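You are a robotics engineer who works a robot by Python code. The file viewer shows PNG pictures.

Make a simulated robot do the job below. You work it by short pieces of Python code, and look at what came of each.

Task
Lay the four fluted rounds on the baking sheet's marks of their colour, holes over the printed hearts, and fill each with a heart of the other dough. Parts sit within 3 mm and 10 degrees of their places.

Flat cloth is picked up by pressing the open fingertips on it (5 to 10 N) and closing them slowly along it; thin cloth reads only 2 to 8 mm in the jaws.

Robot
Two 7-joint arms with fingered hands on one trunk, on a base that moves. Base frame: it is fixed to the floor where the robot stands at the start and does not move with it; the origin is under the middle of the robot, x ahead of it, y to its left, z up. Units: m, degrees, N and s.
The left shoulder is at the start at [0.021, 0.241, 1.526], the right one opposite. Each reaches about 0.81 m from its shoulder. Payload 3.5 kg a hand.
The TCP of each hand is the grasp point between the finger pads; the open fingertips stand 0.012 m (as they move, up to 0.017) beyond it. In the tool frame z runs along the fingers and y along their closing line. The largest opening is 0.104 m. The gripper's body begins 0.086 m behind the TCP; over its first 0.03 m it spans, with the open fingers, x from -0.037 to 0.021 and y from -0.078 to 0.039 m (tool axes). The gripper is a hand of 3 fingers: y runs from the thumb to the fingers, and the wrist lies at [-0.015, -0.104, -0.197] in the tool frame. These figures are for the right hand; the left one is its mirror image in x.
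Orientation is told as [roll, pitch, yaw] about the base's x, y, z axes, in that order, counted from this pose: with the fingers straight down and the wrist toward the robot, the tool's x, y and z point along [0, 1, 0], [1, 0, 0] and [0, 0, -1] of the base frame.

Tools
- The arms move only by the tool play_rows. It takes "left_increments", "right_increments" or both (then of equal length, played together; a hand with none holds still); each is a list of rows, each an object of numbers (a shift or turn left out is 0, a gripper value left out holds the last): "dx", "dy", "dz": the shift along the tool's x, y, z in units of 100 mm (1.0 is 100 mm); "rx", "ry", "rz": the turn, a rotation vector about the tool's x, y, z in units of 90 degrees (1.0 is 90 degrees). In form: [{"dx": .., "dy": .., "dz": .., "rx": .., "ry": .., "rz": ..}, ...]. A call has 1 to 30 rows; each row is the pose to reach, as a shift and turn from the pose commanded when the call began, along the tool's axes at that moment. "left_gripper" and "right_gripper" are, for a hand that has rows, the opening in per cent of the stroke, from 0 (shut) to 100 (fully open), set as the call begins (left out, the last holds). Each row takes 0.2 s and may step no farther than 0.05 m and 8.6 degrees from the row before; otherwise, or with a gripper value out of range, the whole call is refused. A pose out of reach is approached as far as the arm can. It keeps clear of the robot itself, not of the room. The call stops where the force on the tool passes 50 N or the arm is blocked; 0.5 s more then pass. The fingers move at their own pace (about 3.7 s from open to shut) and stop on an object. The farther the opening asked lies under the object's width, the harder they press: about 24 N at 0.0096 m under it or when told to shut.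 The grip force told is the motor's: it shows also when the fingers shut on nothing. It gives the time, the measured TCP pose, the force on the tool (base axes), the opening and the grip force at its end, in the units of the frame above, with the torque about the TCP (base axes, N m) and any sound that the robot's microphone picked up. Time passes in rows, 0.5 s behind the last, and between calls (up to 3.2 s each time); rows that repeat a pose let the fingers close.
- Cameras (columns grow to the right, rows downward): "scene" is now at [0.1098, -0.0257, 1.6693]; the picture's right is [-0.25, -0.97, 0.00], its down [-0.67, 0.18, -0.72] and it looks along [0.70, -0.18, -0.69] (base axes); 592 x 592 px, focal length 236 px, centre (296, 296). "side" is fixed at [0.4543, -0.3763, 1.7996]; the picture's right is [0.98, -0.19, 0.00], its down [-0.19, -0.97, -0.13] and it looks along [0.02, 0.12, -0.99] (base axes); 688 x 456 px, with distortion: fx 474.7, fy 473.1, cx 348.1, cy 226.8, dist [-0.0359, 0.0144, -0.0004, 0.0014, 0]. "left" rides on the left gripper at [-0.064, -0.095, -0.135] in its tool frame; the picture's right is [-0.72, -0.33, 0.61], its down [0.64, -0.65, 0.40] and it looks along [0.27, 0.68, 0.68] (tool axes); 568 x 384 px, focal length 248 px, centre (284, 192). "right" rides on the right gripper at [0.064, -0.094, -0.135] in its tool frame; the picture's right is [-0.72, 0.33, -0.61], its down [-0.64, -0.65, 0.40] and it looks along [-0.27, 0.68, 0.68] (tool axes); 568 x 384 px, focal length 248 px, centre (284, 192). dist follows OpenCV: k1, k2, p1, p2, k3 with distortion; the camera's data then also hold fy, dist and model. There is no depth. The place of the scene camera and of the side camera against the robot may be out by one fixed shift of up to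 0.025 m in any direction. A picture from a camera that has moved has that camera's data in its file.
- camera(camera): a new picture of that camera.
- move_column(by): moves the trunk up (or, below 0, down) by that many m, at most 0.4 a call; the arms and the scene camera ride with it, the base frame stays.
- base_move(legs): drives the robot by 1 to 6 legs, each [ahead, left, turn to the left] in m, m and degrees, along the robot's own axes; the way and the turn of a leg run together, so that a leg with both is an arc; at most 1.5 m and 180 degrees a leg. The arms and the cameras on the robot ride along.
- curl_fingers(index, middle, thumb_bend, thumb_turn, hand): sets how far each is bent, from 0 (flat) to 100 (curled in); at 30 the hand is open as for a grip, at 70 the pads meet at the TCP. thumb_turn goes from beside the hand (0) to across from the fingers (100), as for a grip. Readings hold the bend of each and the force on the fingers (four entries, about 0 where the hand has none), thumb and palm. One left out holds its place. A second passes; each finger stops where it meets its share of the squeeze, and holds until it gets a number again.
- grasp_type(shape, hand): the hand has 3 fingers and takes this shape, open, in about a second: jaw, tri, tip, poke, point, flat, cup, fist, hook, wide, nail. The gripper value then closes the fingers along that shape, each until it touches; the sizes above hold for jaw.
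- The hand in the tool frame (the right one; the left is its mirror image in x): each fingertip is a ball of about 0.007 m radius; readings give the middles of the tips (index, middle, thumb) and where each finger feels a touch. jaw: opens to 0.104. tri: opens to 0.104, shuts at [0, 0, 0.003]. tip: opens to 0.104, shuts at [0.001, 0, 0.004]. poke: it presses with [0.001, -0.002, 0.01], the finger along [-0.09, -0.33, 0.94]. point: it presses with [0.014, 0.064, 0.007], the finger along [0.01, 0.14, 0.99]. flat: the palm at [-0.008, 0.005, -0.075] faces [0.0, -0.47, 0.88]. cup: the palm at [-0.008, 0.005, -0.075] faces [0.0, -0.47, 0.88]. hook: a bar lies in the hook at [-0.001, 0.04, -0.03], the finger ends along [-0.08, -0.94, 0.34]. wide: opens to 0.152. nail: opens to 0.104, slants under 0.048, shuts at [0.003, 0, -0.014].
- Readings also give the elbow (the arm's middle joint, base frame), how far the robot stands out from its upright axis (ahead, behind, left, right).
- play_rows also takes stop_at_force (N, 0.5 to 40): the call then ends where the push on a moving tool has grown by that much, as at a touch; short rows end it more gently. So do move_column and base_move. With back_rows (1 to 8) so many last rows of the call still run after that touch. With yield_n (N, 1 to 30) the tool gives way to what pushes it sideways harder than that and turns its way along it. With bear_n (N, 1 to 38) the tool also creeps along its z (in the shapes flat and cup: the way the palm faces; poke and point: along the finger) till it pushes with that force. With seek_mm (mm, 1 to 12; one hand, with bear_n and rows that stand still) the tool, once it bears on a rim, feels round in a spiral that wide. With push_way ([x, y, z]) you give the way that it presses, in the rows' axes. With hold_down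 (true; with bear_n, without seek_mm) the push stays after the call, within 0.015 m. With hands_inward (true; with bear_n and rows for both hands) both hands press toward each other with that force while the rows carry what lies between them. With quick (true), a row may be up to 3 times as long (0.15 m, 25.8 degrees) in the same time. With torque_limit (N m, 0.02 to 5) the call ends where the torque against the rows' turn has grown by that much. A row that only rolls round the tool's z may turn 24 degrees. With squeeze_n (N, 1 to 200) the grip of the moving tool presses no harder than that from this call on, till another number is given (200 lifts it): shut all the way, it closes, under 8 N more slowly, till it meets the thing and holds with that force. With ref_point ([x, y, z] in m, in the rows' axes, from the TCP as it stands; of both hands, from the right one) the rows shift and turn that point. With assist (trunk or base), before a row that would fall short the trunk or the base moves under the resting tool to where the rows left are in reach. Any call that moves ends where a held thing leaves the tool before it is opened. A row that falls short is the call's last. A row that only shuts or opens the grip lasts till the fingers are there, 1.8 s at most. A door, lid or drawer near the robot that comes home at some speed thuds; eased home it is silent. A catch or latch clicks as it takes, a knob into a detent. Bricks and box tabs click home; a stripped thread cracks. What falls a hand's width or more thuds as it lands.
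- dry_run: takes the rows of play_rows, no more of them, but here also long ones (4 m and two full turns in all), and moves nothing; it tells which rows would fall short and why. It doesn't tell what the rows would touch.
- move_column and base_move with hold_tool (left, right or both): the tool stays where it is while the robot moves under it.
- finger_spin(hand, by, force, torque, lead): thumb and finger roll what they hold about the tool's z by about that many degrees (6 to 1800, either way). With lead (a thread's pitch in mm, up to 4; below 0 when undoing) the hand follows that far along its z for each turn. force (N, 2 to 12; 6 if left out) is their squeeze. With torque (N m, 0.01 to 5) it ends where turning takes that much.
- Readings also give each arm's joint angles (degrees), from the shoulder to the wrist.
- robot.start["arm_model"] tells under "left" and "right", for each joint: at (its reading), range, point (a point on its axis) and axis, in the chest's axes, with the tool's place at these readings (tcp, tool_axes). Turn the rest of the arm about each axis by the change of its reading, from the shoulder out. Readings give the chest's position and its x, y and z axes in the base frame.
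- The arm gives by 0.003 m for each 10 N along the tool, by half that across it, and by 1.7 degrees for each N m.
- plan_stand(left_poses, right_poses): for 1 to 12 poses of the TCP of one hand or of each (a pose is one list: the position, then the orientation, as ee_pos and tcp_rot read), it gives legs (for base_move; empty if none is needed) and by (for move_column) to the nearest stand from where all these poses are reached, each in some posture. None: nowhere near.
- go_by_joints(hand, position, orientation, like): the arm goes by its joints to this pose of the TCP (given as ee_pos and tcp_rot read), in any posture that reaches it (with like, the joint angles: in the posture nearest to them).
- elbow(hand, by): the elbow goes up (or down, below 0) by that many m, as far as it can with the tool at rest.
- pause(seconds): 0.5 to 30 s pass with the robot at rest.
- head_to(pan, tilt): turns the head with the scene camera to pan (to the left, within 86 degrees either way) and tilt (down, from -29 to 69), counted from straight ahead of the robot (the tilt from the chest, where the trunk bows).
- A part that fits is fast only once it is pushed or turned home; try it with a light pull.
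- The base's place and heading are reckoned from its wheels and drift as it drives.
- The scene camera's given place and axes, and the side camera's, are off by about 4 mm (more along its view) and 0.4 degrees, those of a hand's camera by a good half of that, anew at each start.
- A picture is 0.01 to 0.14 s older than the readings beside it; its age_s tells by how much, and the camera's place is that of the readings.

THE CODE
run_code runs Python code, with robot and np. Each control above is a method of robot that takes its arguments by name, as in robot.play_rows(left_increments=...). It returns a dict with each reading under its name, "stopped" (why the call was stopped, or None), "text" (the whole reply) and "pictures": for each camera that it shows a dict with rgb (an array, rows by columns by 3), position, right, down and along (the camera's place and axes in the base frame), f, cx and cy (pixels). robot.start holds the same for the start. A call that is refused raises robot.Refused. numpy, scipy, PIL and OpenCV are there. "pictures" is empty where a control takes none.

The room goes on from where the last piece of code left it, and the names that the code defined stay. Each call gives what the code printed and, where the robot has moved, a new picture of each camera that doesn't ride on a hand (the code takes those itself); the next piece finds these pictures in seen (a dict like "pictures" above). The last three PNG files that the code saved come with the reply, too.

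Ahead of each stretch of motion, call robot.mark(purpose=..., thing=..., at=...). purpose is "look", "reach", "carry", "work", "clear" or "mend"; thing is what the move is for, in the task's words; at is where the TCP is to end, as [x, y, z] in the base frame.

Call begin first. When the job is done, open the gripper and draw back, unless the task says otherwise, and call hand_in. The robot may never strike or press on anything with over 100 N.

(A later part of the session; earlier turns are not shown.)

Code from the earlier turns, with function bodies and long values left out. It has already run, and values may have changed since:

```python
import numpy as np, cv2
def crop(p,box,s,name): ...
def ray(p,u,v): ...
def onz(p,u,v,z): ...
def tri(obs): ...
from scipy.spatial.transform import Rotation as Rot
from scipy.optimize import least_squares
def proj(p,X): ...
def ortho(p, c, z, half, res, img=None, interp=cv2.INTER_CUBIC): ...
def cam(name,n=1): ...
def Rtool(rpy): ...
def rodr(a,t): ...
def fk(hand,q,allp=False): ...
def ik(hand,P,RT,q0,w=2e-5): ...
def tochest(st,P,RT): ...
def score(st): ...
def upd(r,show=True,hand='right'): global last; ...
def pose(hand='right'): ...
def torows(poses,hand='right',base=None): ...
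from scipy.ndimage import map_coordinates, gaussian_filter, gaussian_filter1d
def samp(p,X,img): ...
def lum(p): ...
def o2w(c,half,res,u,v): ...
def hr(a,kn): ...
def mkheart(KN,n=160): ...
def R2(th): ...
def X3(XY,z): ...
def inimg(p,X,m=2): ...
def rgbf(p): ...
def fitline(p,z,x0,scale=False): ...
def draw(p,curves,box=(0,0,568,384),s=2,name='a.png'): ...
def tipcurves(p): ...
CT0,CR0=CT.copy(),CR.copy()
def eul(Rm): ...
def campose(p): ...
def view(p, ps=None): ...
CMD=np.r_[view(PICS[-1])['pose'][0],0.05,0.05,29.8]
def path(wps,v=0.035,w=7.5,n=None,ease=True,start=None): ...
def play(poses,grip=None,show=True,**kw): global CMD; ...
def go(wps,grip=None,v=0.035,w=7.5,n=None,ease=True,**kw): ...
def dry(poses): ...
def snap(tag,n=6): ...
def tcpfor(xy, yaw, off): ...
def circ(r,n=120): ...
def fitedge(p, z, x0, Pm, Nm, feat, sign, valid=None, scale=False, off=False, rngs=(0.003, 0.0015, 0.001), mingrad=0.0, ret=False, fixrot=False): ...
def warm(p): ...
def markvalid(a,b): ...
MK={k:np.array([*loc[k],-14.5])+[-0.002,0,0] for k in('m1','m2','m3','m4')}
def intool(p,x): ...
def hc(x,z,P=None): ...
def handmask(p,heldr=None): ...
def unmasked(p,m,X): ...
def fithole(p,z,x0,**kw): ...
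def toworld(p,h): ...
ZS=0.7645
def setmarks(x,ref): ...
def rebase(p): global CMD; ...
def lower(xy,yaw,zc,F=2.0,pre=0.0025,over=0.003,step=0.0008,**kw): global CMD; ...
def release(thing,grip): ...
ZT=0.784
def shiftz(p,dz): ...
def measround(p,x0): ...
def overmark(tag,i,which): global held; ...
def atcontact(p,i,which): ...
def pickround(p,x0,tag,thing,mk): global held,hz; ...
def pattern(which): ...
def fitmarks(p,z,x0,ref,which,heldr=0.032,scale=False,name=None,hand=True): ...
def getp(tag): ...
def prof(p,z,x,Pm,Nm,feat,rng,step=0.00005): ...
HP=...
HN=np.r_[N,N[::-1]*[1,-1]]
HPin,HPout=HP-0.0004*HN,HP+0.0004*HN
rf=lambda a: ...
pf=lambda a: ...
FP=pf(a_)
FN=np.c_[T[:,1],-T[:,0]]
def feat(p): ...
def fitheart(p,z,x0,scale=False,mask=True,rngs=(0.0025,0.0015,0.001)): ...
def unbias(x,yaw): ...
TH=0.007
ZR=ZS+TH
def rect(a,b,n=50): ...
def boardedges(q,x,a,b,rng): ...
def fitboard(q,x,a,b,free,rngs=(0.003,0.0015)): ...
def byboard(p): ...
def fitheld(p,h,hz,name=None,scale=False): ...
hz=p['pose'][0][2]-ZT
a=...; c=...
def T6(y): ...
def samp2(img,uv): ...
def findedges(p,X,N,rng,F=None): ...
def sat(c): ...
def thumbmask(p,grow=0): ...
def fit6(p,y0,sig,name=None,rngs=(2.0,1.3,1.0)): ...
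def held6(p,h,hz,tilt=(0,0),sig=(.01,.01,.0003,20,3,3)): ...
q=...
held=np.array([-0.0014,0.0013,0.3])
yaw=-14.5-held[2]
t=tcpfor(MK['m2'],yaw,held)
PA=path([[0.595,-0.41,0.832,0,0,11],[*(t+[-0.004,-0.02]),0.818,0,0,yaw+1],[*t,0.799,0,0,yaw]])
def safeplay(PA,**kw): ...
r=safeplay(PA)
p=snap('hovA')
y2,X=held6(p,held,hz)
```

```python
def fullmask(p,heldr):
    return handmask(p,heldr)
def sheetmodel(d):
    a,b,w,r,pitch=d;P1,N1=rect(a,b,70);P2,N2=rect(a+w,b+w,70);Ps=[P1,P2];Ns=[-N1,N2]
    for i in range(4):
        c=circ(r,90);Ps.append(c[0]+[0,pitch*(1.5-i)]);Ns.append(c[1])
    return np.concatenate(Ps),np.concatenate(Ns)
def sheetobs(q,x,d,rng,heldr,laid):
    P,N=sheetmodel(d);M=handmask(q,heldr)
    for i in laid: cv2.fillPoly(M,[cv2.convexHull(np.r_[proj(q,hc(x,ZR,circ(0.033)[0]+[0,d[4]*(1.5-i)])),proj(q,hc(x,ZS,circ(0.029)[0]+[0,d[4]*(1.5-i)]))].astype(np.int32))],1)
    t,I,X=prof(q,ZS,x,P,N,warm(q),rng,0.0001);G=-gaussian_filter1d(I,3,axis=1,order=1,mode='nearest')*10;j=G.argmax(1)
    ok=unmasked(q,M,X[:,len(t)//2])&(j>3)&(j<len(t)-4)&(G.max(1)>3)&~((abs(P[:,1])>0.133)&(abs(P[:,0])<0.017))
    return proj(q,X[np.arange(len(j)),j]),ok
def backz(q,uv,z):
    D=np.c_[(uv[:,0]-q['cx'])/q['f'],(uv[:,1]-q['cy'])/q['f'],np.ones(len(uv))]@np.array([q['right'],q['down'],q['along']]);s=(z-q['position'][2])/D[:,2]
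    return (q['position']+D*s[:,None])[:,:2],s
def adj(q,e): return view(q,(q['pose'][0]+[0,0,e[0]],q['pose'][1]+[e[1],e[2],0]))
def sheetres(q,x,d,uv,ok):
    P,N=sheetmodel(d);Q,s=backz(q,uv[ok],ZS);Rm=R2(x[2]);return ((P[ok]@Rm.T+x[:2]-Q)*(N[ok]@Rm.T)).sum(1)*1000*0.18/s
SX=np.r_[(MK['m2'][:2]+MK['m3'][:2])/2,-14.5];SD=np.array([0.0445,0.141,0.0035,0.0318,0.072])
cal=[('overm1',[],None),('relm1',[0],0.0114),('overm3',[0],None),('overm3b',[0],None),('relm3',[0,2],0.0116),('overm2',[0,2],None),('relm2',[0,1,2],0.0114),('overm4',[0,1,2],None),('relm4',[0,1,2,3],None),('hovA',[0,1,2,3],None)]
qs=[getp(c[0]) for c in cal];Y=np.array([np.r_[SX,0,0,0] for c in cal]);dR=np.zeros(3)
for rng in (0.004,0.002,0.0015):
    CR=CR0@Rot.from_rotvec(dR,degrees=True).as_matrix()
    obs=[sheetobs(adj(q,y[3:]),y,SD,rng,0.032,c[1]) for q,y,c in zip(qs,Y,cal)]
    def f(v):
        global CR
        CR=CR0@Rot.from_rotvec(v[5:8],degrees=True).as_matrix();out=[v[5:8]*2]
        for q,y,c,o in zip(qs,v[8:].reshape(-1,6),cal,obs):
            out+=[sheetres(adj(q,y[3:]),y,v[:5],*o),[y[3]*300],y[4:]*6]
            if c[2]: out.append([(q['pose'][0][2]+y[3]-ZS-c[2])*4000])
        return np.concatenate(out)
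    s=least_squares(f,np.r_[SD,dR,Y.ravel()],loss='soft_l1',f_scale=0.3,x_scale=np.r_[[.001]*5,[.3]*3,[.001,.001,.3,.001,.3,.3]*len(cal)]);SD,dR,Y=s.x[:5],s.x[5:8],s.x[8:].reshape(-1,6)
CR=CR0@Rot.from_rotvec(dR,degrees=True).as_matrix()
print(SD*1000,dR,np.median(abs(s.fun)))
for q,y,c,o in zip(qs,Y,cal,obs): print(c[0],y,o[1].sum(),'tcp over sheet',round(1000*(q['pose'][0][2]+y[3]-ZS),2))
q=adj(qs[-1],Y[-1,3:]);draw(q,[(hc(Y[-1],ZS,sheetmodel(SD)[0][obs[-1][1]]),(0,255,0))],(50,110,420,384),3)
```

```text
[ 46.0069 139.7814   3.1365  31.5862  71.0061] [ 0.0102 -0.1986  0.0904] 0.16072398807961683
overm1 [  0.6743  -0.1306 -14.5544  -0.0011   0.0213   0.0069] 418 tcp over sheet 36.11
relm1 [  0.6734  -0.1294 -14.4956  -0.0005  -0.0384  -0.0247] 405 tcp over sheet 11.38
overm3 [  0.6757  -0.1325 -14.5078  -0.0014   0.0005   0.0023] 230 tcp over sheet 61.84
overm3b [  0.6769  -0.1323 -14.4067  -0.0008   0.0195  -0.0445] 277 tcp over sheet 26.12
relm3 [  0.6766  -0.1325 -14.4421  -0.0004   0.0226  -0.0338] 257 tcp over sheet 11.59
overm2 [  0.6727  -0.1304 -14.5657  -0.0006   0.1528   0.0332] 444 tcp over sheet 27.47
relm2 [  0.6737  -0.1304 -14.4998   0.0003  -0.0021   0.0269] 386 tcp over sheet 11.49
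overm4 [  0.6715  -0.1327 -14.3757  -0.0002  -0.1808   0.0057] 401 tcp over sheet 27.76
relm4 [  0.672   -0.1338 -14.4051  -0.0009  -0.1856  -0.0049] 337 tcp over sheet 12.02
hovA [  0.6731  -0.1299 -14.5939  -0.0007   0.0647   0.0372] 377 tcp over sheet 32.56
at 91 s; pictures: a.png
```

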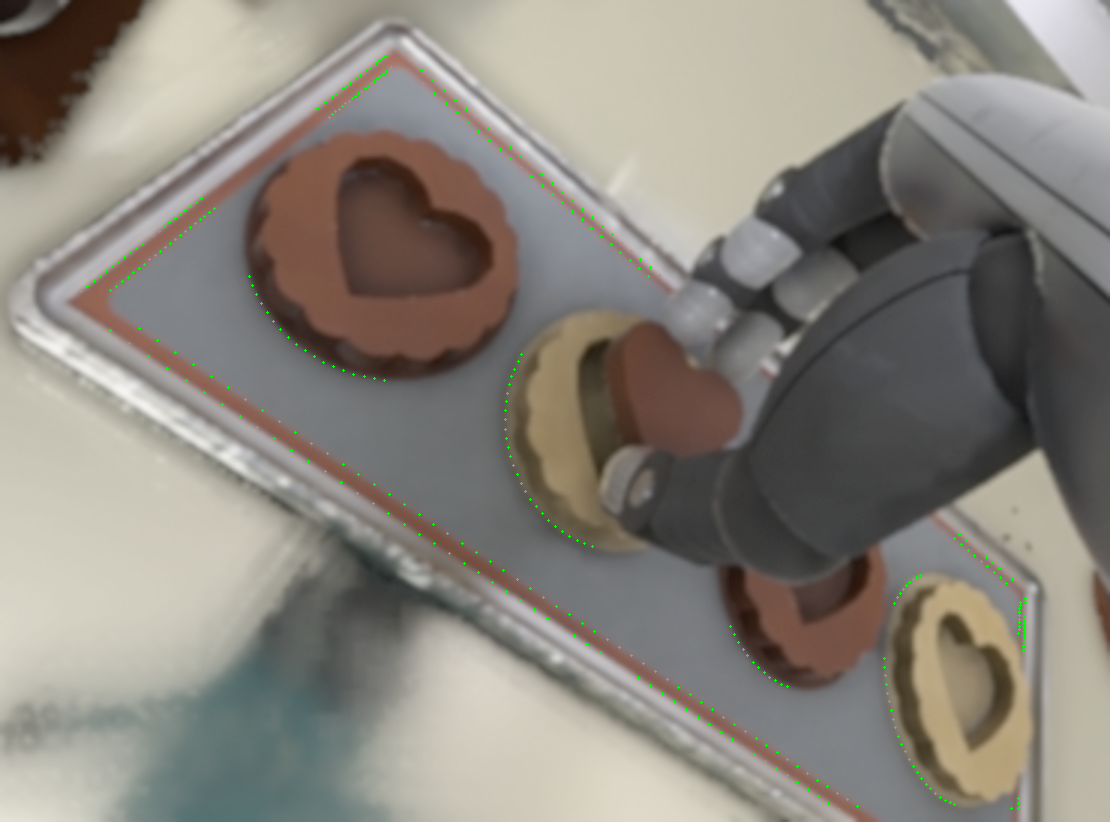

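```python
def bysheet(p,heldr=0.024,laid=(0,1,2,3),show=True):
    y=np.r_[SX,0,0,0]
    for rng in (0.005,0.002,0.0015):
        o=sheetobs(adj(p,y[3:]),y,SD,rng,heldr,laid)
        s=least_squares(lambda y:np.r_[sheetres(adj(p,y[3:]),y,SD,*o),y[3]*300,y[4:]*8],y,loss='soft_l1',f_scale=0.3,x_scale=[.001,.001,.3,.001,.3,.3]);y=s.x
    q=adj(p,y[3:])
    if show: print('   sheet',y,o[1].sum(),'tcp over sheet',round(1000*(q['pose'][0][2]-ZS),2))
    return q,y[:3]
def markpose(sx,i): return np.r_[sx[:2]+R2(sx[2])@[0.0005,SD[4]*(1.5-i)],sx[2]]
def rel(x,m): return np.r_[R2(m[2]).T@(x[:2]-m[:2])*1000,x[2]-m[2]]
def unrel(d,m): return np.r_[m[:2]+R2(m[2])@np.array(d[:2])/1000,m[2]+d[2]]
def fitround(p,x0,heart=None,hole=True,flutes=True):
    M,tp=thumbmask(p,2)
    for i in range(2): cv2.circle(M,tuple(int(v) for v in tp[i]),12,1,-1)
    cv2.fillPoly(M,[np.array([tp[0]+[-6,-10],(310,150),(355,128),(568,150),(340,200),tp[1]+[8,8]]).astype(np.int32)],1)
    if heart is not None:
        Rm,t=T6(heart);P=HPin+0.0016*HN;cv2.fillPoly(M,[cv2.convexHull(proj(p,np.r_[X3(P,0.),X3(P,-TH)]@Rm.T+t).round().astype(np.int32))],1)
    x=np.array(x0[:3],float);Pm=np.concatenate([HPout]*hole+[FP]*flutes);Nm=np.concatenate([HN]*hole+[FN]*flutes)
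    for rng in (2.0,1.2,1.0):
        X=hc(x,ZR,Pm);Q,n,ok,G,ci,co=findedges(p,X,X3(Nm@R2(x[2]).T,0.),rng);ok&=unmasked(p,M,X)
        if ok.sum()<20: return x,0,9,X[ok]
        s=least_squares(lambda y:((proj(p,hc(y,ZR,Pm[ok]))-Q[ok])*n[ok]).sum(1),x,loss='cauchy',f_scale=0.3,x_scale=[.001,.001,3]);x=s.x
    return x,int(ok.sum()),np.median(abs(s.fun)).round(2),hc(x,ZR,Pm[ok])
SX=np.array([0.6735,-0.1315,-14.5])
for tag,laid,see in (('relm1',[0],[0]),('relm3',[0,2],[2]),('overm2',[0,2],[0]),('relm2',[0,1,2],[0,1]),('overm4',[0,1,2],[0,1,2]),('relm4',[0,1,2,3],[1,2,3])):
    q,sx=bysheet(getp(tag),0.032,laid,False)
    for i in see:
        m=markpose(sx,i);a=fitround(q,m);b=fitround(q,m,flutes=False);print(tag,i,rel(a[0],m).round(2),a[1:3],rel(b[0],m).round(2),b[1:3])
p,sx=bysheet(getp('hovA'));y,X=held6(p,held,hz,(0,2.7),(.01,.01,.0002,20,.7,.7))
cur=[(X,(255,255,0))]
for i in (0,1,3):
    m=markpose(sx,i);a=fitround(p,m,y);b=fitround(p,m,y,flutes=False);print('now',i,rel(a[0],m).round(2),a[1:3],rel(b[0],m).round(2),b[1:3]);cur.append((a[3],(0,255,0)))
draw(p,cur,(120,140,330,310),5)
```

```text
relm1 0 [ 0.3  -0.34 -0.96] (249, np.float64(0.29)) [ 0.22 -0.31 -0.76] (148, np.float64(0.3))
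relm3 2 [-0.91 -0.2  -1.76] (231, np.float64(0.33)) [ 0.15 -0.64  1.1 ] (122, np.float64(0.22))
overm2 0 [ 0.3   0.42 -1.11] (328, np.float64(0.43)) [ 0.23  0.47 -0.89] (160, np.float64(0.31))
relm2 0 [0.34 0.58 0.4 ] (328, np.float64(0.46)) [ 0.27  0.52 -0.43] (160, np.float64(0.32))
relm2 1 [-0.02 -0.13 -0.05] (269, np.float64(0.25)) [-0.15  0.01 -0.08] (160, np.float64(0.27))
overm4 0 [ 0.15  2.98 -0.55] (190, np.float64(0.26)) [ 0.21  3.21 -1.51] (95, np.float64(0.2))
overm4 1 [0.24 2.27 0.26] (332, np.float64(0.27)) [-0.29  1.79  0.9 ] (154, np.float64(0.28))
overm4 2 [ 1.09  0.55 -0.43] (272, np.float64(0.31)) [ 1.18  0.7  -0.39] (153, np.float64(0.31))
relm4 1 [ 0.36  2.43 -0.25] (331, np.float64(0.29)) [0.32 2.38 0.03] (160, np.float64(0.32))
relm4 2 [ 1.77  0.97 -1.51] (311, np.float64(0.4)) [ 1.81  1.07 -1.57] (158, np.float64(0.39))
relm4 3 [ 0.68 -0.23 -0.91] (273, np.float64(0.25)) [ 0.44 -0.07 -0.65] (160, np.float64(0.26))
   sheet [  0.6731  -0.1299 -14.5876  -0.0008   0.0482   0.0178] 380 tcp over sheet 32.54
   held [-0.87  1.08  1.  ] hz 5.96 tilt [1.01 3.37] 100 0.154
now 0 [ 0.36  0.56 -0.71] (331, np.float64(0.45)) [ 0.26  0.54 -0.97] (160, np.float64(0.31))
now 1 [-0.1  -0.37 -0.24] (136, np.float64(0.15)) [-0.27 -0.51  0.44] (53, np.float64(0.05))
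now 3 [ 0.51 -2.21 -0.35] (332, np.float64(0.29)) [-0.27 -1.44 -1.52] (147, np.float64(0.21))
at 91 s; pictures: a.png
```

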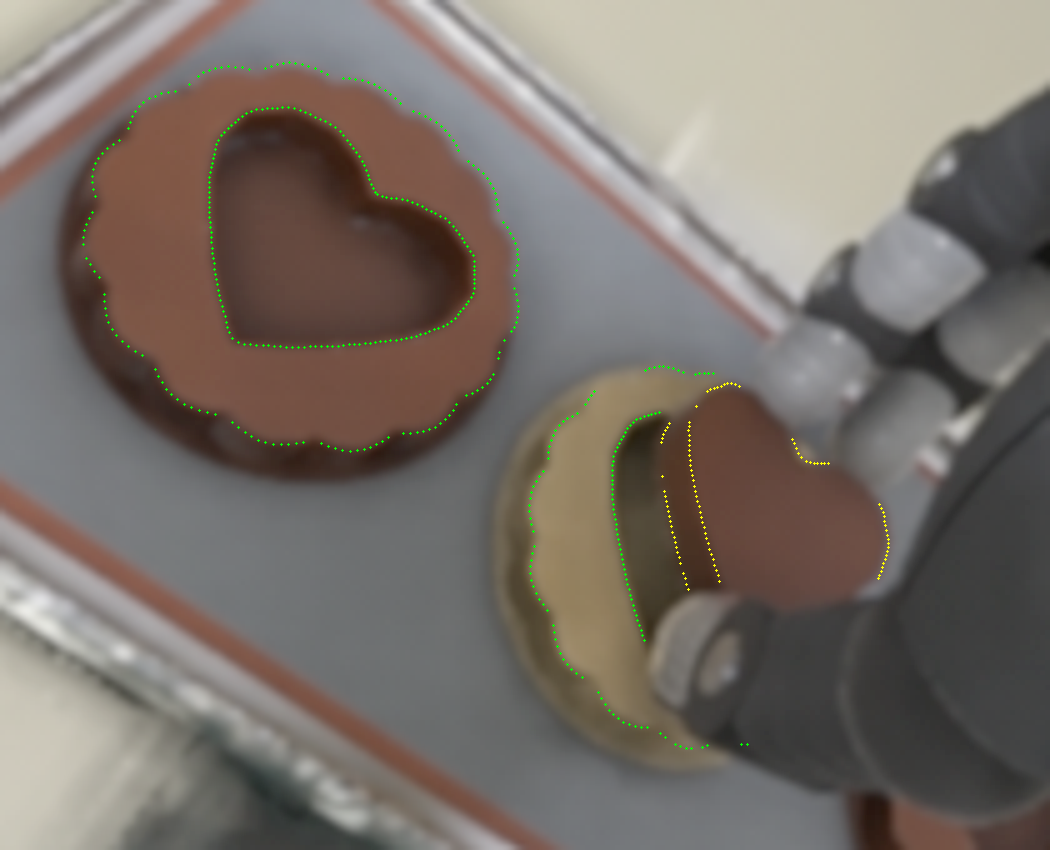

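```python
# apparent top-plane places of the rounds from many views -> thickness
rows=[]
for tag,laid,see in (('relm1',[0],[0]),('overm3b',[0],[0]),('relm3',[0,2],[0,2]),('overm2',[0,2],[0,2]),('relm2',[0,1,2],[0,1,2]),('overm4',[0,1,2],[0,1,2]),('relm4',[0,1,2,3],[1,2,3]),('hovA',[0,1,2,3],[0,2,3])):
    q,sx_=bysheet(getp(tag),0.032,laid,False)
    for i in see:
        m=markpose(sx_,i);a=fitround(q,m)
        if a[1]<100: continue
        v=R2(m[2]).T@(a[0][:2]-q['position'][:2])/(q['position'][2]-ZR);rows.append((i,rel(a[0],m)[:2],v,tag))
A=[];b=[]
for i,d,v,tag in rows:
    for j in range(2): r_=np.zeros(9);r_[2*i+j]=1;r_[8]=v[j];A.append(r_);b.append(d[j])
sol=np.linalg.lstsq(np.array(A),np.array(b),rcond=None)[0];print(sol.round(2),(np.array(A)@sol-b).round(1))
print([(t_,i,d.round(1),v.round(2)) for i,d,v,t_ in rows])
# pitch from the bare prints
for tag in ('overm1','relm1','overm3','overm3b'):
    q,sx_=bysheet(getp(tag),0.032,[0] if tag!='overm1' else [],False)
    for i in range(1,4):
        m=markpose(sx_,i);Pm=np.r_[circ(.0316)[0],circ(.027)[0]]-[0.0005,0];Nm=np.r_[circ(1)[1],-circ(1)[1]];k=unmasked(q,handmask(q,0.032),hc(m,ZS,Pm))
        if k.sum()>130: print(tag,i,rel(fitedge(q,ZS,m,Pm[k],Nm[k],warm(q),-1,off=True,fixrot=True,rngs=(.003,.002),mingrad=2)[0],m).round(2),k.sum())
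```

```text
[-0.84  0.55 -1.07  0.85  0.23  0.56 -0.62  0.05  1.71] [-0.   0.1  0.3 -0.3 -0.1  0.2 -0.3 -0.2 -0.   0.   0.1  0.2 -0.3 -0.2  0.3 -0.3 -0.1 -0.1  0.4  0.6 -0.  -0.1 -0.1  0.2  0.1  0.  -0.2  0.  -0.1 -0. ]
[('relm1', 0, array([ 0.3, -0.3]), array([ 0.66, -0.49])), ('relm3', 2, array([-0.9, -0.2]), array([-0.49, -0.65])), ('overm2', 0, array([0.3, 0.4]), array([0.62, 0.02])), ('overm2', 2, array([ 1.6, -0.8]), array([ 0.63, -0.9 ])), ('relm2', 0, array([0.3, 0.6]), array([0.68, 0.03])), ('relm2', 1, array([-0. , -0.1]), array([ 0.67, -0.48])), ('relm2', 2, array([ 1.7, -0.9]), array([ 0.69, -0.99])), ('overm4', 0, array([0.2, 3. ]), array([0.73, 1.25])), ('overm4', 1, array([0.2, 2.3]), array([0.73, 0.79])), ('overm4', 2, array([1.1, 0.5]), array([0.73, 0.32])), ('relm4', 1, array([0.4, 2.4]), array([0.81, 0.88])), ('relm4', 2, array([1.8, 1. ]), array([0.82, 0.36])), ('relm4', 3, array([ 0.7, -0.2]), array([ 0.81, -0.16])), ('hovA', 0, array([0.4, 0.6]), array([0.61, 0.03])), ('hovA', 3, array([ 0.5, -2.2]), array([ 0.61, -1.31]))]
overm1 2 [-0.16 -0.04 -0.  ] 206
relm1 2 [-0.1  -0.06 -0.  ] 220
overm3 2 [-0.09  0.01 -0.  ] 178
overm3b 1 [-0.05  0.34  0.  ] 142
at 91 s; pictures: none, as the robot has not moved
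```

```python
ZS=ZR-0.0088;SD=SD*1.0123;TT=0.0088;TH=0.0075
RD={0:np.array([-0.84,0.55,-0.7]),1:np.array([-1.1,0.8,-0.05]),2:np.array([0.23,0.56,-0.8]),3:np.array([-0.62,0.05,-0.7])}
def align(p,i,tilt,name='a.png',tsig=.7):
    global held
    p,sx=bysheet(p);y,X=held6(p,held,hz,tilt,(.01,.01,.0002,20,tsig,tsig));held=intool(p,y[[0,1,3]])
    m=markpose(sx,i);h0=unrel(RD[i],m);a=fitround(p,h0,y)
    Rm,t=T6(y);bot=Rm@[0,0,-TT]+t
    print('   hole rel mark: map',RD[i],'direct',rel(a[0],m).round(2),a[1:3])
    print('   heart bottom-hole (hole axes): map',rel(np.r_[bot[:2],y[3]],h0).round(2),'direct',rel(np.r_[bot[:2],y[3]],a[0]).round(2),'height',round(1000*(bot[2]-ZR),2))
    draw(p,[(X,(255,255,0)),(a[3],(0,255,0))],(200,180,330,310),8,name)
    return p,y,h0,a[0]
def target(p,y,h,height,lev=(0,0)):
    # commanded pose that takes the heart's bottom middle to the hole, after a turn lev about the heart's axes
    Rm,t=T6(y);bot=Rm@[0,0,-TT]+t
    dRm=Rot.from_euler('z',h[2]-y[3],degrees=True).as_matrix()@Rot.from_rotvec(np.r_[R2(y[3])@lev,0],degrees=True).as_matrix()
    P=np.r_[h[:2],ZR+height]+dRm@(p['pose'][0]-bot)
    return np.r_[P,eul(dRm@Rtool(CMD[3:]))]
p,y,h0,h1=align(getp('hovA'),1,(0,2.7))
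rebase(p);T=target(p,y,(h0+h1)/2,0.0035,(-0.4,-1.5));print(T-CMD)
r=go([T],v=0.004,ease=False)
p,y,h0,h1=align(snap('nearA'),1,(0,1.5))
```

```text
sheet [  0.674   -0.1314 -14.5919  -0.0005   0.0491   0.0202] 394 tcp over sheet 34.61
   held [-0.87  1.14  1.49] hz 5.97 tilt [0.87 3.6 ] 105 0.194
   hole rel mark: map [-1.1   0.8  -0.05] direct [-1.15  0.37 -0.23] (135, np.float64(0.14))
   heart bottom-hole (hole axes): map [-1.28 -1.12  1.65] direct [-1.23 -0.69  1.83] height 11.05
[ 0.0011  0.0008 -0.0076 -0.361  -1.5099 -1.7336]
t 92.1 stopped None | pos [0.6814, -0.0934, 0.7889] rot [-0.6, -1.5, -16.4] F [0.0, 1.0, 0.2] w 0.0313 g 2.7 ff [1.5, 1.6, 0.1, 0.0, 3.2, 0.0] 
   tips [[0.0067, 0.0219, 0.0049], [-0.0116, 0.0232, 0.0049], [-0.0004, -0.0226, 0.0038]] q [32.4, 12.9, -76.5, 86.0, -7.6, -82.0, 91.7]
   !! ['right_touch: [[0.0076, 0.0159, 0.0054], [-0.012, 0.0175, 0.005], [-0.0015, -0.0183, 0.0032]]', "right joints allow a turn about the tool's z of: [60.0, -90.0]"]
   read-cmd mm [-0.5  1.4 -0.8] [-0.2  0.  -0.2] chest [0.295, -0.0478, 1.307]
   cam-cmd mm [-0.4  0.8  0.9] [-0.1  -0.11 -0.16]
   sheet [  0.6744  -0.1313 -14.5744   0.0006   0.0145   0.0056] 397 tcp over sheet 27.7
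   held [ 1.4  -3.85  5.59] hz -0.11 tilt [ 5.23 -0.23] 103 0.238
   hole rel mark: map [-1.1   0.8  -0.05] direct [-1.12  0.26 -0.82] (103, np.float64(0.21))
   heart bottom-hole (hole axes): map [-5.84  3.67  3.83] direct [-5.87  4.14  4.6 ] height 10.24
at 92 s; pictures: scene, side, a.png
```

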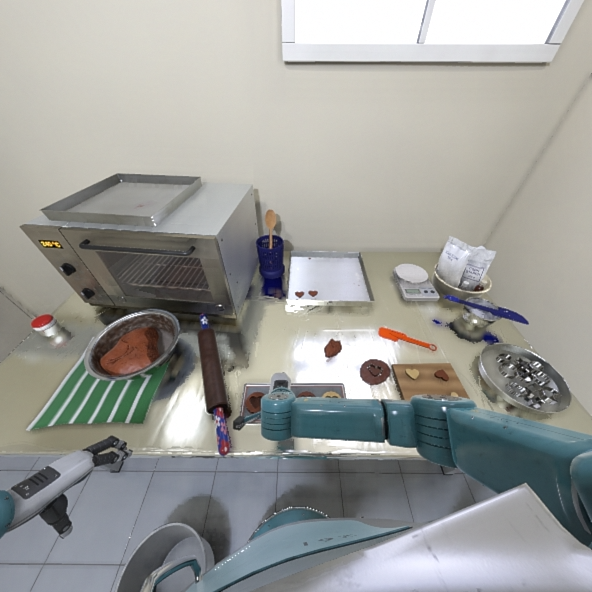

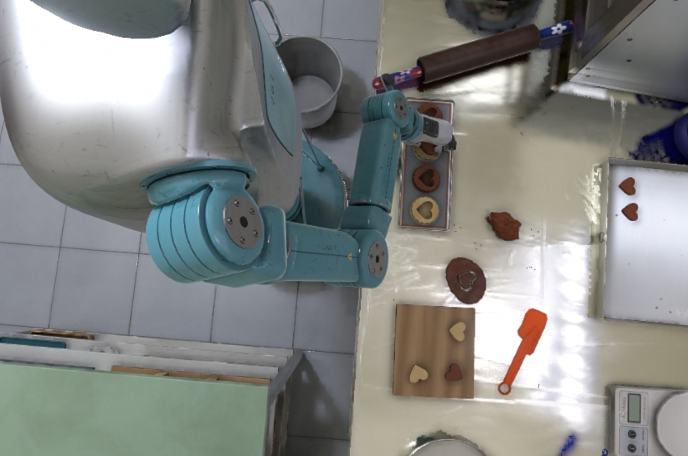

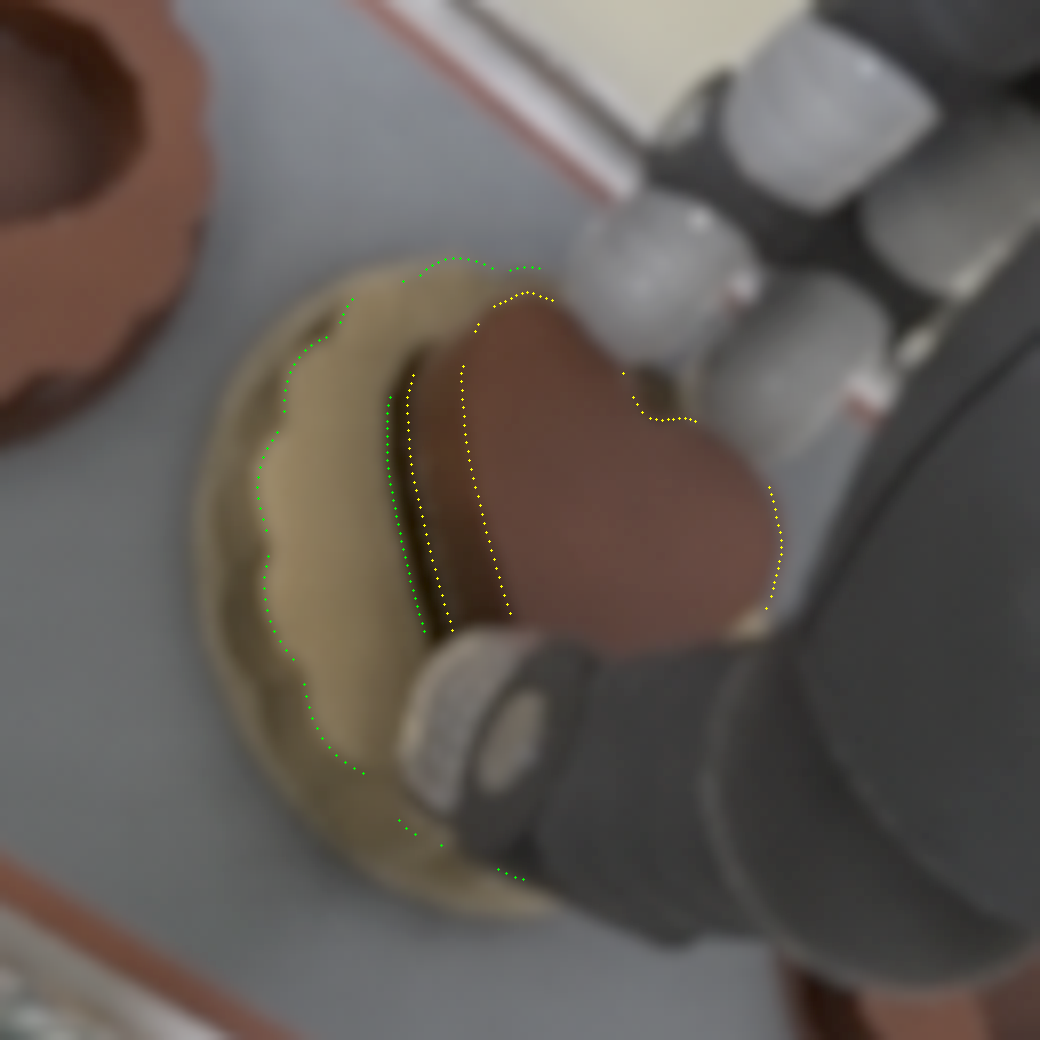

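```python
def fit6(p,y0,sig,rngs=(2.0,1.3,1.0),bottom=True):
    y=np.array(y0,float);M,tp=thumbmask(p)
    for rng in rngs:
        Rm,t=T6(y);Pt=X3(HPin,0.);Pb=X3(HPin,-TH);N=X3(HN,0.)
        vd=Pb@Rm.T+t-p['position'];vd[:,2]=0;vd/=np.linalg.norm(vd,axis=1)[:,None];cs=(vd*(N@Rm.T)).sum(1)
        poly=proj(p,Pt@Rm.T+t).astype(np.float32);vis=(cs<-0.45)&np.array([cv2.pointPolygonTest(poly,tuple(map(float,u)),True)<-2.5 for u in proj(p,Pb@Rm.T+t)])&bottom
        top=(cs>0.0)|(cs<-0.45)
        Pm=np.r_[Pt[top],Pb[vis]];Nm=np.r_[N[top],N[vis]];X=Pm@Rm.T+t
        Q,n,ok,G,ci,co=findedges(p,X,Nm@Rm.T,rng)
        nearf=np.linalg.norm(Q[:,None]-tp[None,:2],axis=2).min(1)<11.5
        ok&=unmasked(p,M,X)&~(nearf&(sat(co)<0.17))
        def f(y):
            Rm,t=T6(y);e=((proj(p,Pm[ok]@Rm.T+t)-Q[ok])*n[ok]).sum(1);return np.r_[e/(1+(e/0.3)**2)**.25,0.8*(y-y0)/np.array(sig)]
        s=least_squares(f,y,x_scale=[.001,.001,.001,3,3,3]);y=s.x
    Rm,t=T6(y)
    return y,int(ok.sum()),np.median(abs(s.fun)).round(3),Pm[ok]@Rm.T+t
def totool(p,y):
    Rt=Rtool(p['pose'][1]);Rm,t=T6(y);return Rt.T@Rm,Rt.T@(t-p['pose'][0])
def fromtool(p,G):
    Rt=Rtool(p['pose'][1]);Rm=Rt@G[0];t=p['pose'][0]+Rt@G[1];yaw=np.degrees(np.arctan2(Rm[1,0]-Rm[0,1],Rm[0,0]+Rm[1,1]))
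    return np.r_[t,yaw,Rot.from_matrix(Rot.from_euler('z',-yaw,degrees=True).as_matrix()@Rm).as_rotvec(degrees=True)[:2]]
def botrel(y,h):
    Rm,t=T6(y);bot=Rm@[0,0,-TT]+t;return np.r_[rel(np.r_[bot[:2],y[3]],h),1000*(bot[2]-ZR),y[4:]].round(2)
ph,_=bysheet(getp('hovA'));x=toworld(ph,np.array([-0.0009,0.0011,1.0]))
yh=fit6(ph,np.r_[x[:2],ph['pose'][0][2]-hz,x[2],0,2.7],(.01,.01,.0002,20,.7,.7))[0];G=totool(ph,yh);print(yh)
def align(p,i,G,name='a.png'):
    p,sx=bysheet(p);y=fromtool(p,G);y2,n,e,X=fit6(p,y,(.002,.002,.00001,5,.01,.01),bottom=False)
    m=markpose(sx,i);h0=unrel(RD[i],m);a=fitround(p,h0,y)
    print('   hole rel mark: map',RD[i],'direct',rel(a[0],m).round(2),a[1:3])
    h=(h0+a[0])/2
    print('   heart bottom - hole [x y yaw height tilts]: carried',botrel(y,h),'seen',botrel(y2,h),n,e)
    Rm,t=T6(y);draw(p,[(X3(HPin,0.)@Rm.T+t,(255,255,0)),(a[3],(0,255,0))],(200,180,330,310),8,name)
    return p,y,y2,h
p,y,y2,h=align(getp('nearA'),1,G)
pl_=getp('lifthA2');yl=fit6(pl_,fromtool(pl_,G),(.01,.01,.0002,20,.7,.7))[0];print('by lift picture',botrel(fromtool(p,totool(pl_,yl)),h))
```

```text
sheet [  0.674   -0.1314 -14.5919  -0.0005   0.0491   0.0202] 394 tcp over sheet 34.61
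[  0.6817  -0.0968   0.7913 -12.577    0.5381   3.1173]
   sheet [  0.6744  -0.1313 -14.5744   0.0006   0.0145   0.0056] 397 tcp over sheet 27.7
   hole rel mark: map [-1.1   0.8  -0.05] direct [-1.08  0.3  -0.69] (109, np.float64(0.21))
   heart bottom - hole [x y yaw height tilts]: carried [-0.88  0.69  0.46  4.16  0.18  1.42] seen [-0.82  0.71 -0.63  4.16  0.18  1.42] 77 0.162
by lift picture [-0.9   0.61 -0.8   4.14  0.29  1.5 ]
at 92 s; pictures: a.png
```

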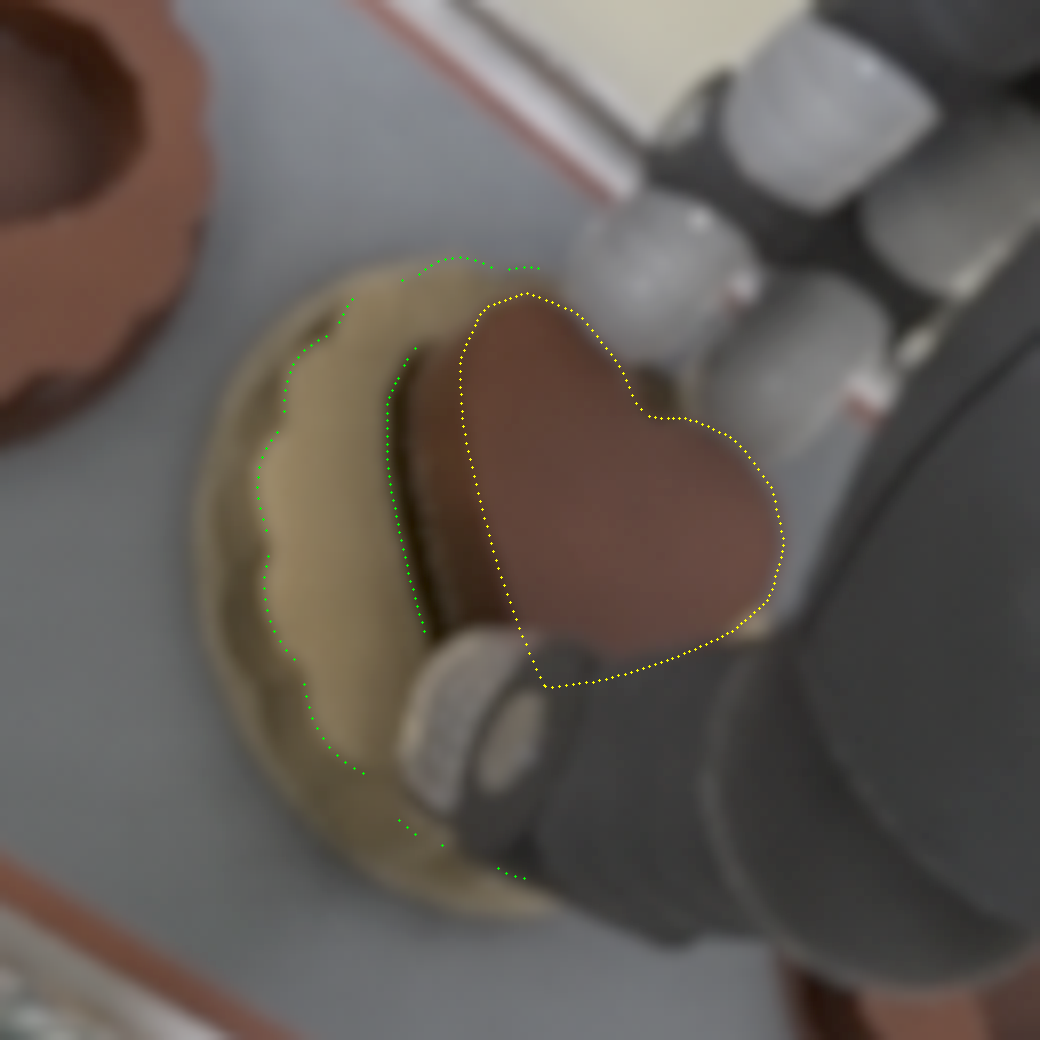

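```python
rebase(p);T=target(p,(y+y2)/2,h,0.0013);print(T-CMD)
r=go([T],n=2,ease=False)
p,y,y2,h=align(snap('nearA2'),1,G)
```

```text
[ 0.0006 -0.0009 -0.0029  0.      0.      0.0844]
t 92.8 stopped None | pos [0.683, -0.0962, 0.7873] rot [-0.6, -1.5, -16.4] F [1.2, -0.3, 0.6] w 0.0313 g 3.2 ff [1.6, 1.6, 0.0, 0.1, 3.1, 0.0] 
   tips [[0.0067, 0.0219, 0.0049], [-0.0116, 0.0232, 0.0049], [-0.0004, -0.0226, 0.0038]] q [32.4, 12.9, -76.5, 85.3, -7.6, -81.4, 91.7]
   !! ['right_touch: [[0.0066, 0.0172, 0.0049], [-0.0115, 0.0176, 0.0059], [-0.0014, -0.0165, 0.0028]]', "right joints allow a turn about the tool's z of: [60.0, -90.0]"]
   read-cmd mm [ 0.9 -1.6 -0.2] [-0.2  0.  -0.1] chest [0.295, -0.0478, 1.307]
   cam-cmd mm [ 1.1 -2.5  0.1] [-0.14 -0.13 -0.16]
   sheet [  0.6745  -0.1327 -14.5842   0.0002  -0.0234   0.01  ] 391 tcp over sheet 24.96
   hole rel mark: map [-1.1   0.8  -0.05] direct [-0.99  0.24 -0.67] (118, np.float64(0.25))
   heart bottom - hole [x y yaw height tilts]: carried [ 0.95 -0.36  0.41  1.43  0.12  1.42] seen [ 1.07 -0.31 -0.88  1.43  0.12  1.42] 78 0.155
at 93 s; pictures: scene, side, a.png
```

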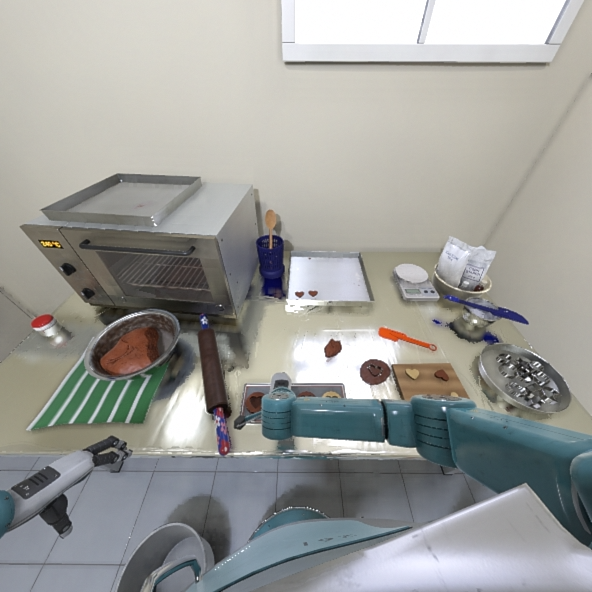

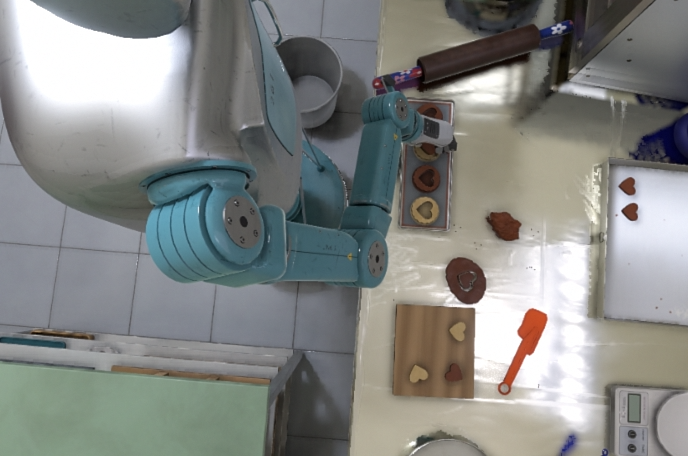

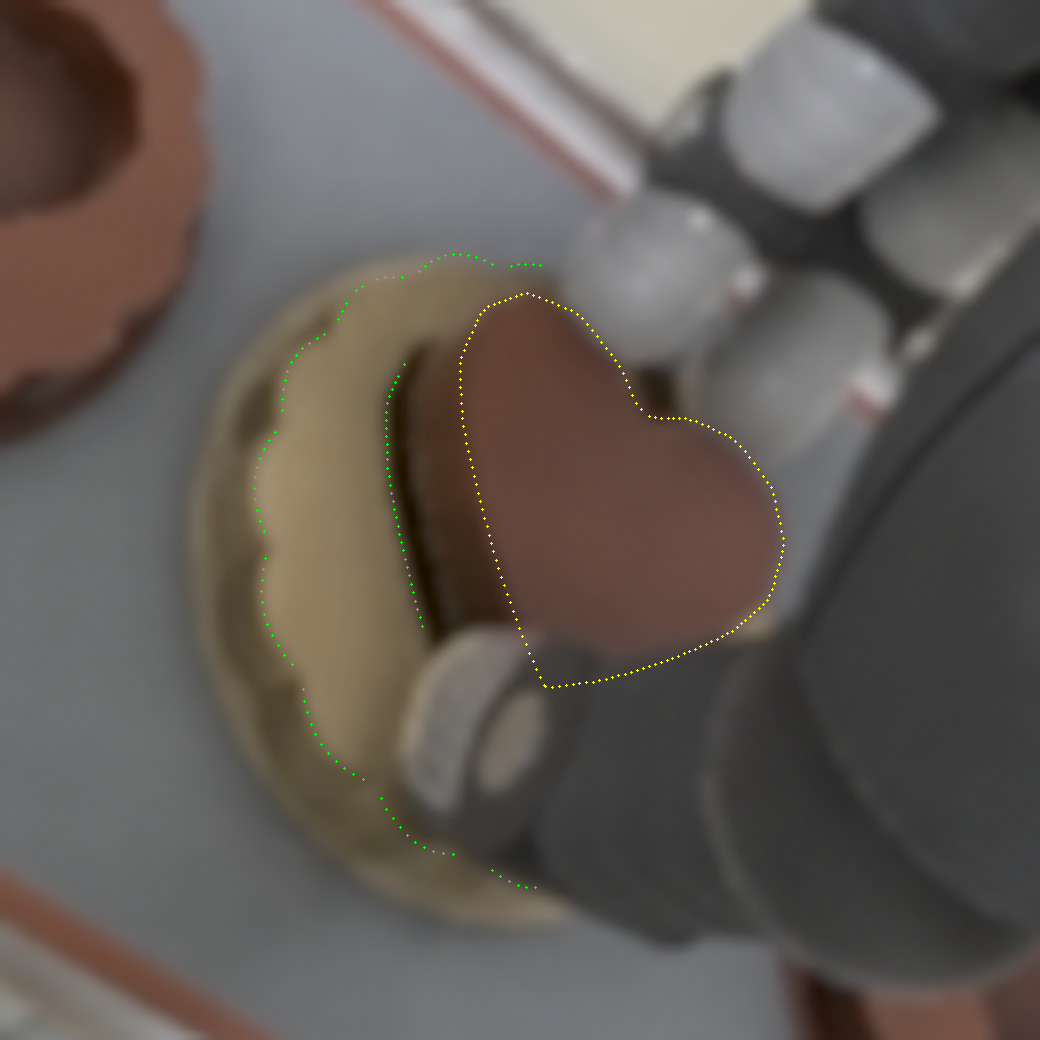

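```python
def insert(p,y,h,F=1.5,gain=1.0):
    global CMD
    rebase(p);T=target(p,y,h,0.0);c=CMD.copy();T[:2]=c[:2]+gain*(T[:2]-c[:2])
    zs=np.arange(c[2]-0.0004,T[2]-0.0035,-0.0007)
    r=play([np.r_[T[:2],z,T[3:]] for z in zs],stop_at_force=F)
    if r['stopped']: CMD[2]=pose()[0][2]
    return r
r=insert(p,(y+y2)/2,h,gain=0.9)
p,y,y2,h=align(snap('inA'),1,G)
```

```text
t 94.8 stopped stopped in row 7 (right hand): the force on the tool changed by as much as was asked; the commanded pose now lies on the row's line, as far along as the tool got | pos [0.6826, -0.0969, 0.7859] rot [-0.6, -1.5, -16.4] F [0.1, 0.8, 0.2] w 0.0314 g 2.9 ff [1.6, 1.7, 0.0, 0.0, 3.8, 0.0] 
   tips [[0.0067, 0.0219, 0.0049], [-0.0116, 0.0232, 0.0049], [0.0008, -0.0233, 0.0022]] q [32.2, 12.8, -76.5, 85.0, -7.8, -81.1, 91.8]
   !! ['right_touch: [[0.007, 0.0173, 0.0044], [-0.0125, 0.017, 0.0056], [-0.0013, -0.0187, 0.0038]]', "right joints allow a turn about the tool's z of: [50.0, -90.0]", "stopped in row 7 (right hand): the force on the tool changed by as much as was asked; the commanded pose now lies on the row's line, as far along as the tool got"]
   read-cmd mm [ 0.3 -0.8  2.8] [-0.2  0.  -0.2] chest [0.2949, -0.0478, 1.307]
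   cam-cmd mm [-1.1  0.9  0.3] [-0.3  -0.03 -0.27]
   sheet [  0.6743  -0.1324 -14.5914  -0.0004   0.0602   0.0106] 392 tcp over sheet 22.95
   hole rel mark: map [-1.1   0.8  -0.05] direct [-1.12  0.33 -0.58] (65, np.float64(0.21))
   heart bottom - hole [x y yaw height tilts]: carried [-0.06 -0.37  0.37 -0.58  0.12  1.47] seen [ 0.31 -0.33 -0.4  -0.58  0.13  1.47] 80 0.178
at 95 s; pictures: scene, side, a.png
```

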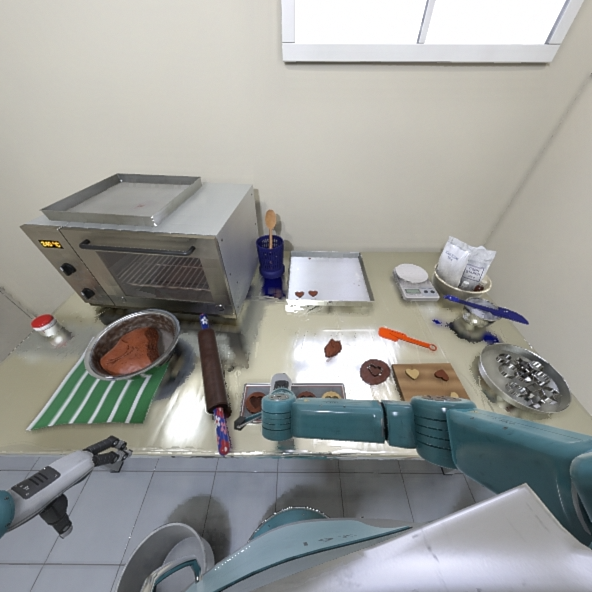

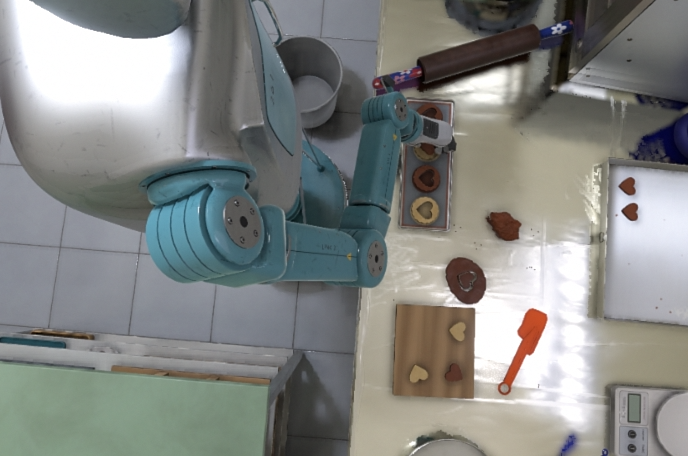

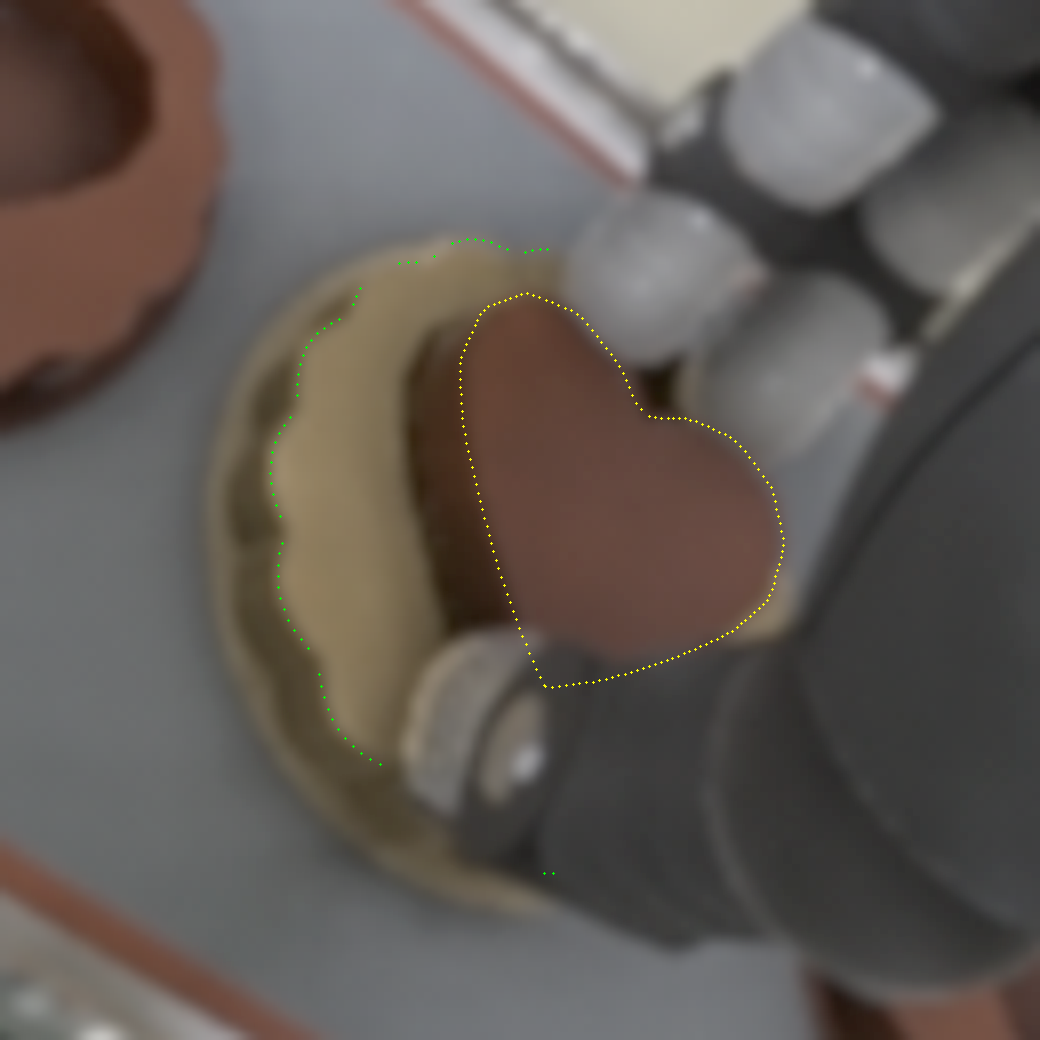

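```python
r=release('brown heart',39)
p,sx=bysheet(snap('relA'));m=markpose(sx,1);a=fitround(p,unrel(RD[1],m),hole=False);print('round',rel(a[0],m).round(2),a[1:3])
draw(p,[],(200,180,330,310),8);draw(p,[(hc(a[0],ZR,HP),(255,255,0)),(a[3],(0,255,0))],(200,180,330,310),8,'b.png')
```

```text
t 96.0 stopped None | pos [0.6826, -0.0969, 0.7858] rot [-0.6, -1.5, -16.4] F [0.0, -0.3, 0.4] w 0.0405 g 0.1 ff [0.0, 0.0, 0.1, 0.1, 0.0, 0.1] 
   tips [[0.0058, 0.0278, 0.004], [-0.0105, 0.0269, 0.0033], [0.0002, -0.0279, 0.0025]] q [32.2, 12.8, -76.5, 85.0, -7.9, -81.1, 91.8]
   !! ['left_mean force: [0.03, 0.05, 0.06]', 'right_mean force: [0.33, 0.19, 0.21]', "right joints allow a turn about the tool's z of: [50.0, -90.0]"]
   read-cmd mm [ 0.3 -0.8 -0.1] [-0.2  0.  -0.2] chest [0.295, -0.0478, 1.307]
   cam-cmd mm [-1.1  0.9  0.2] [-0.3  -0.06 -0.27]
   sheet [  0.6742  -0.1324 -14.5957  -0.0004   0.0602   0.0093] 389 tcp over sheet 22.87
round [-1.04  0.52 -0.29] (81, np.float64(0.15))
at 96 s; pictures: scene, side, a.png, b.png
```

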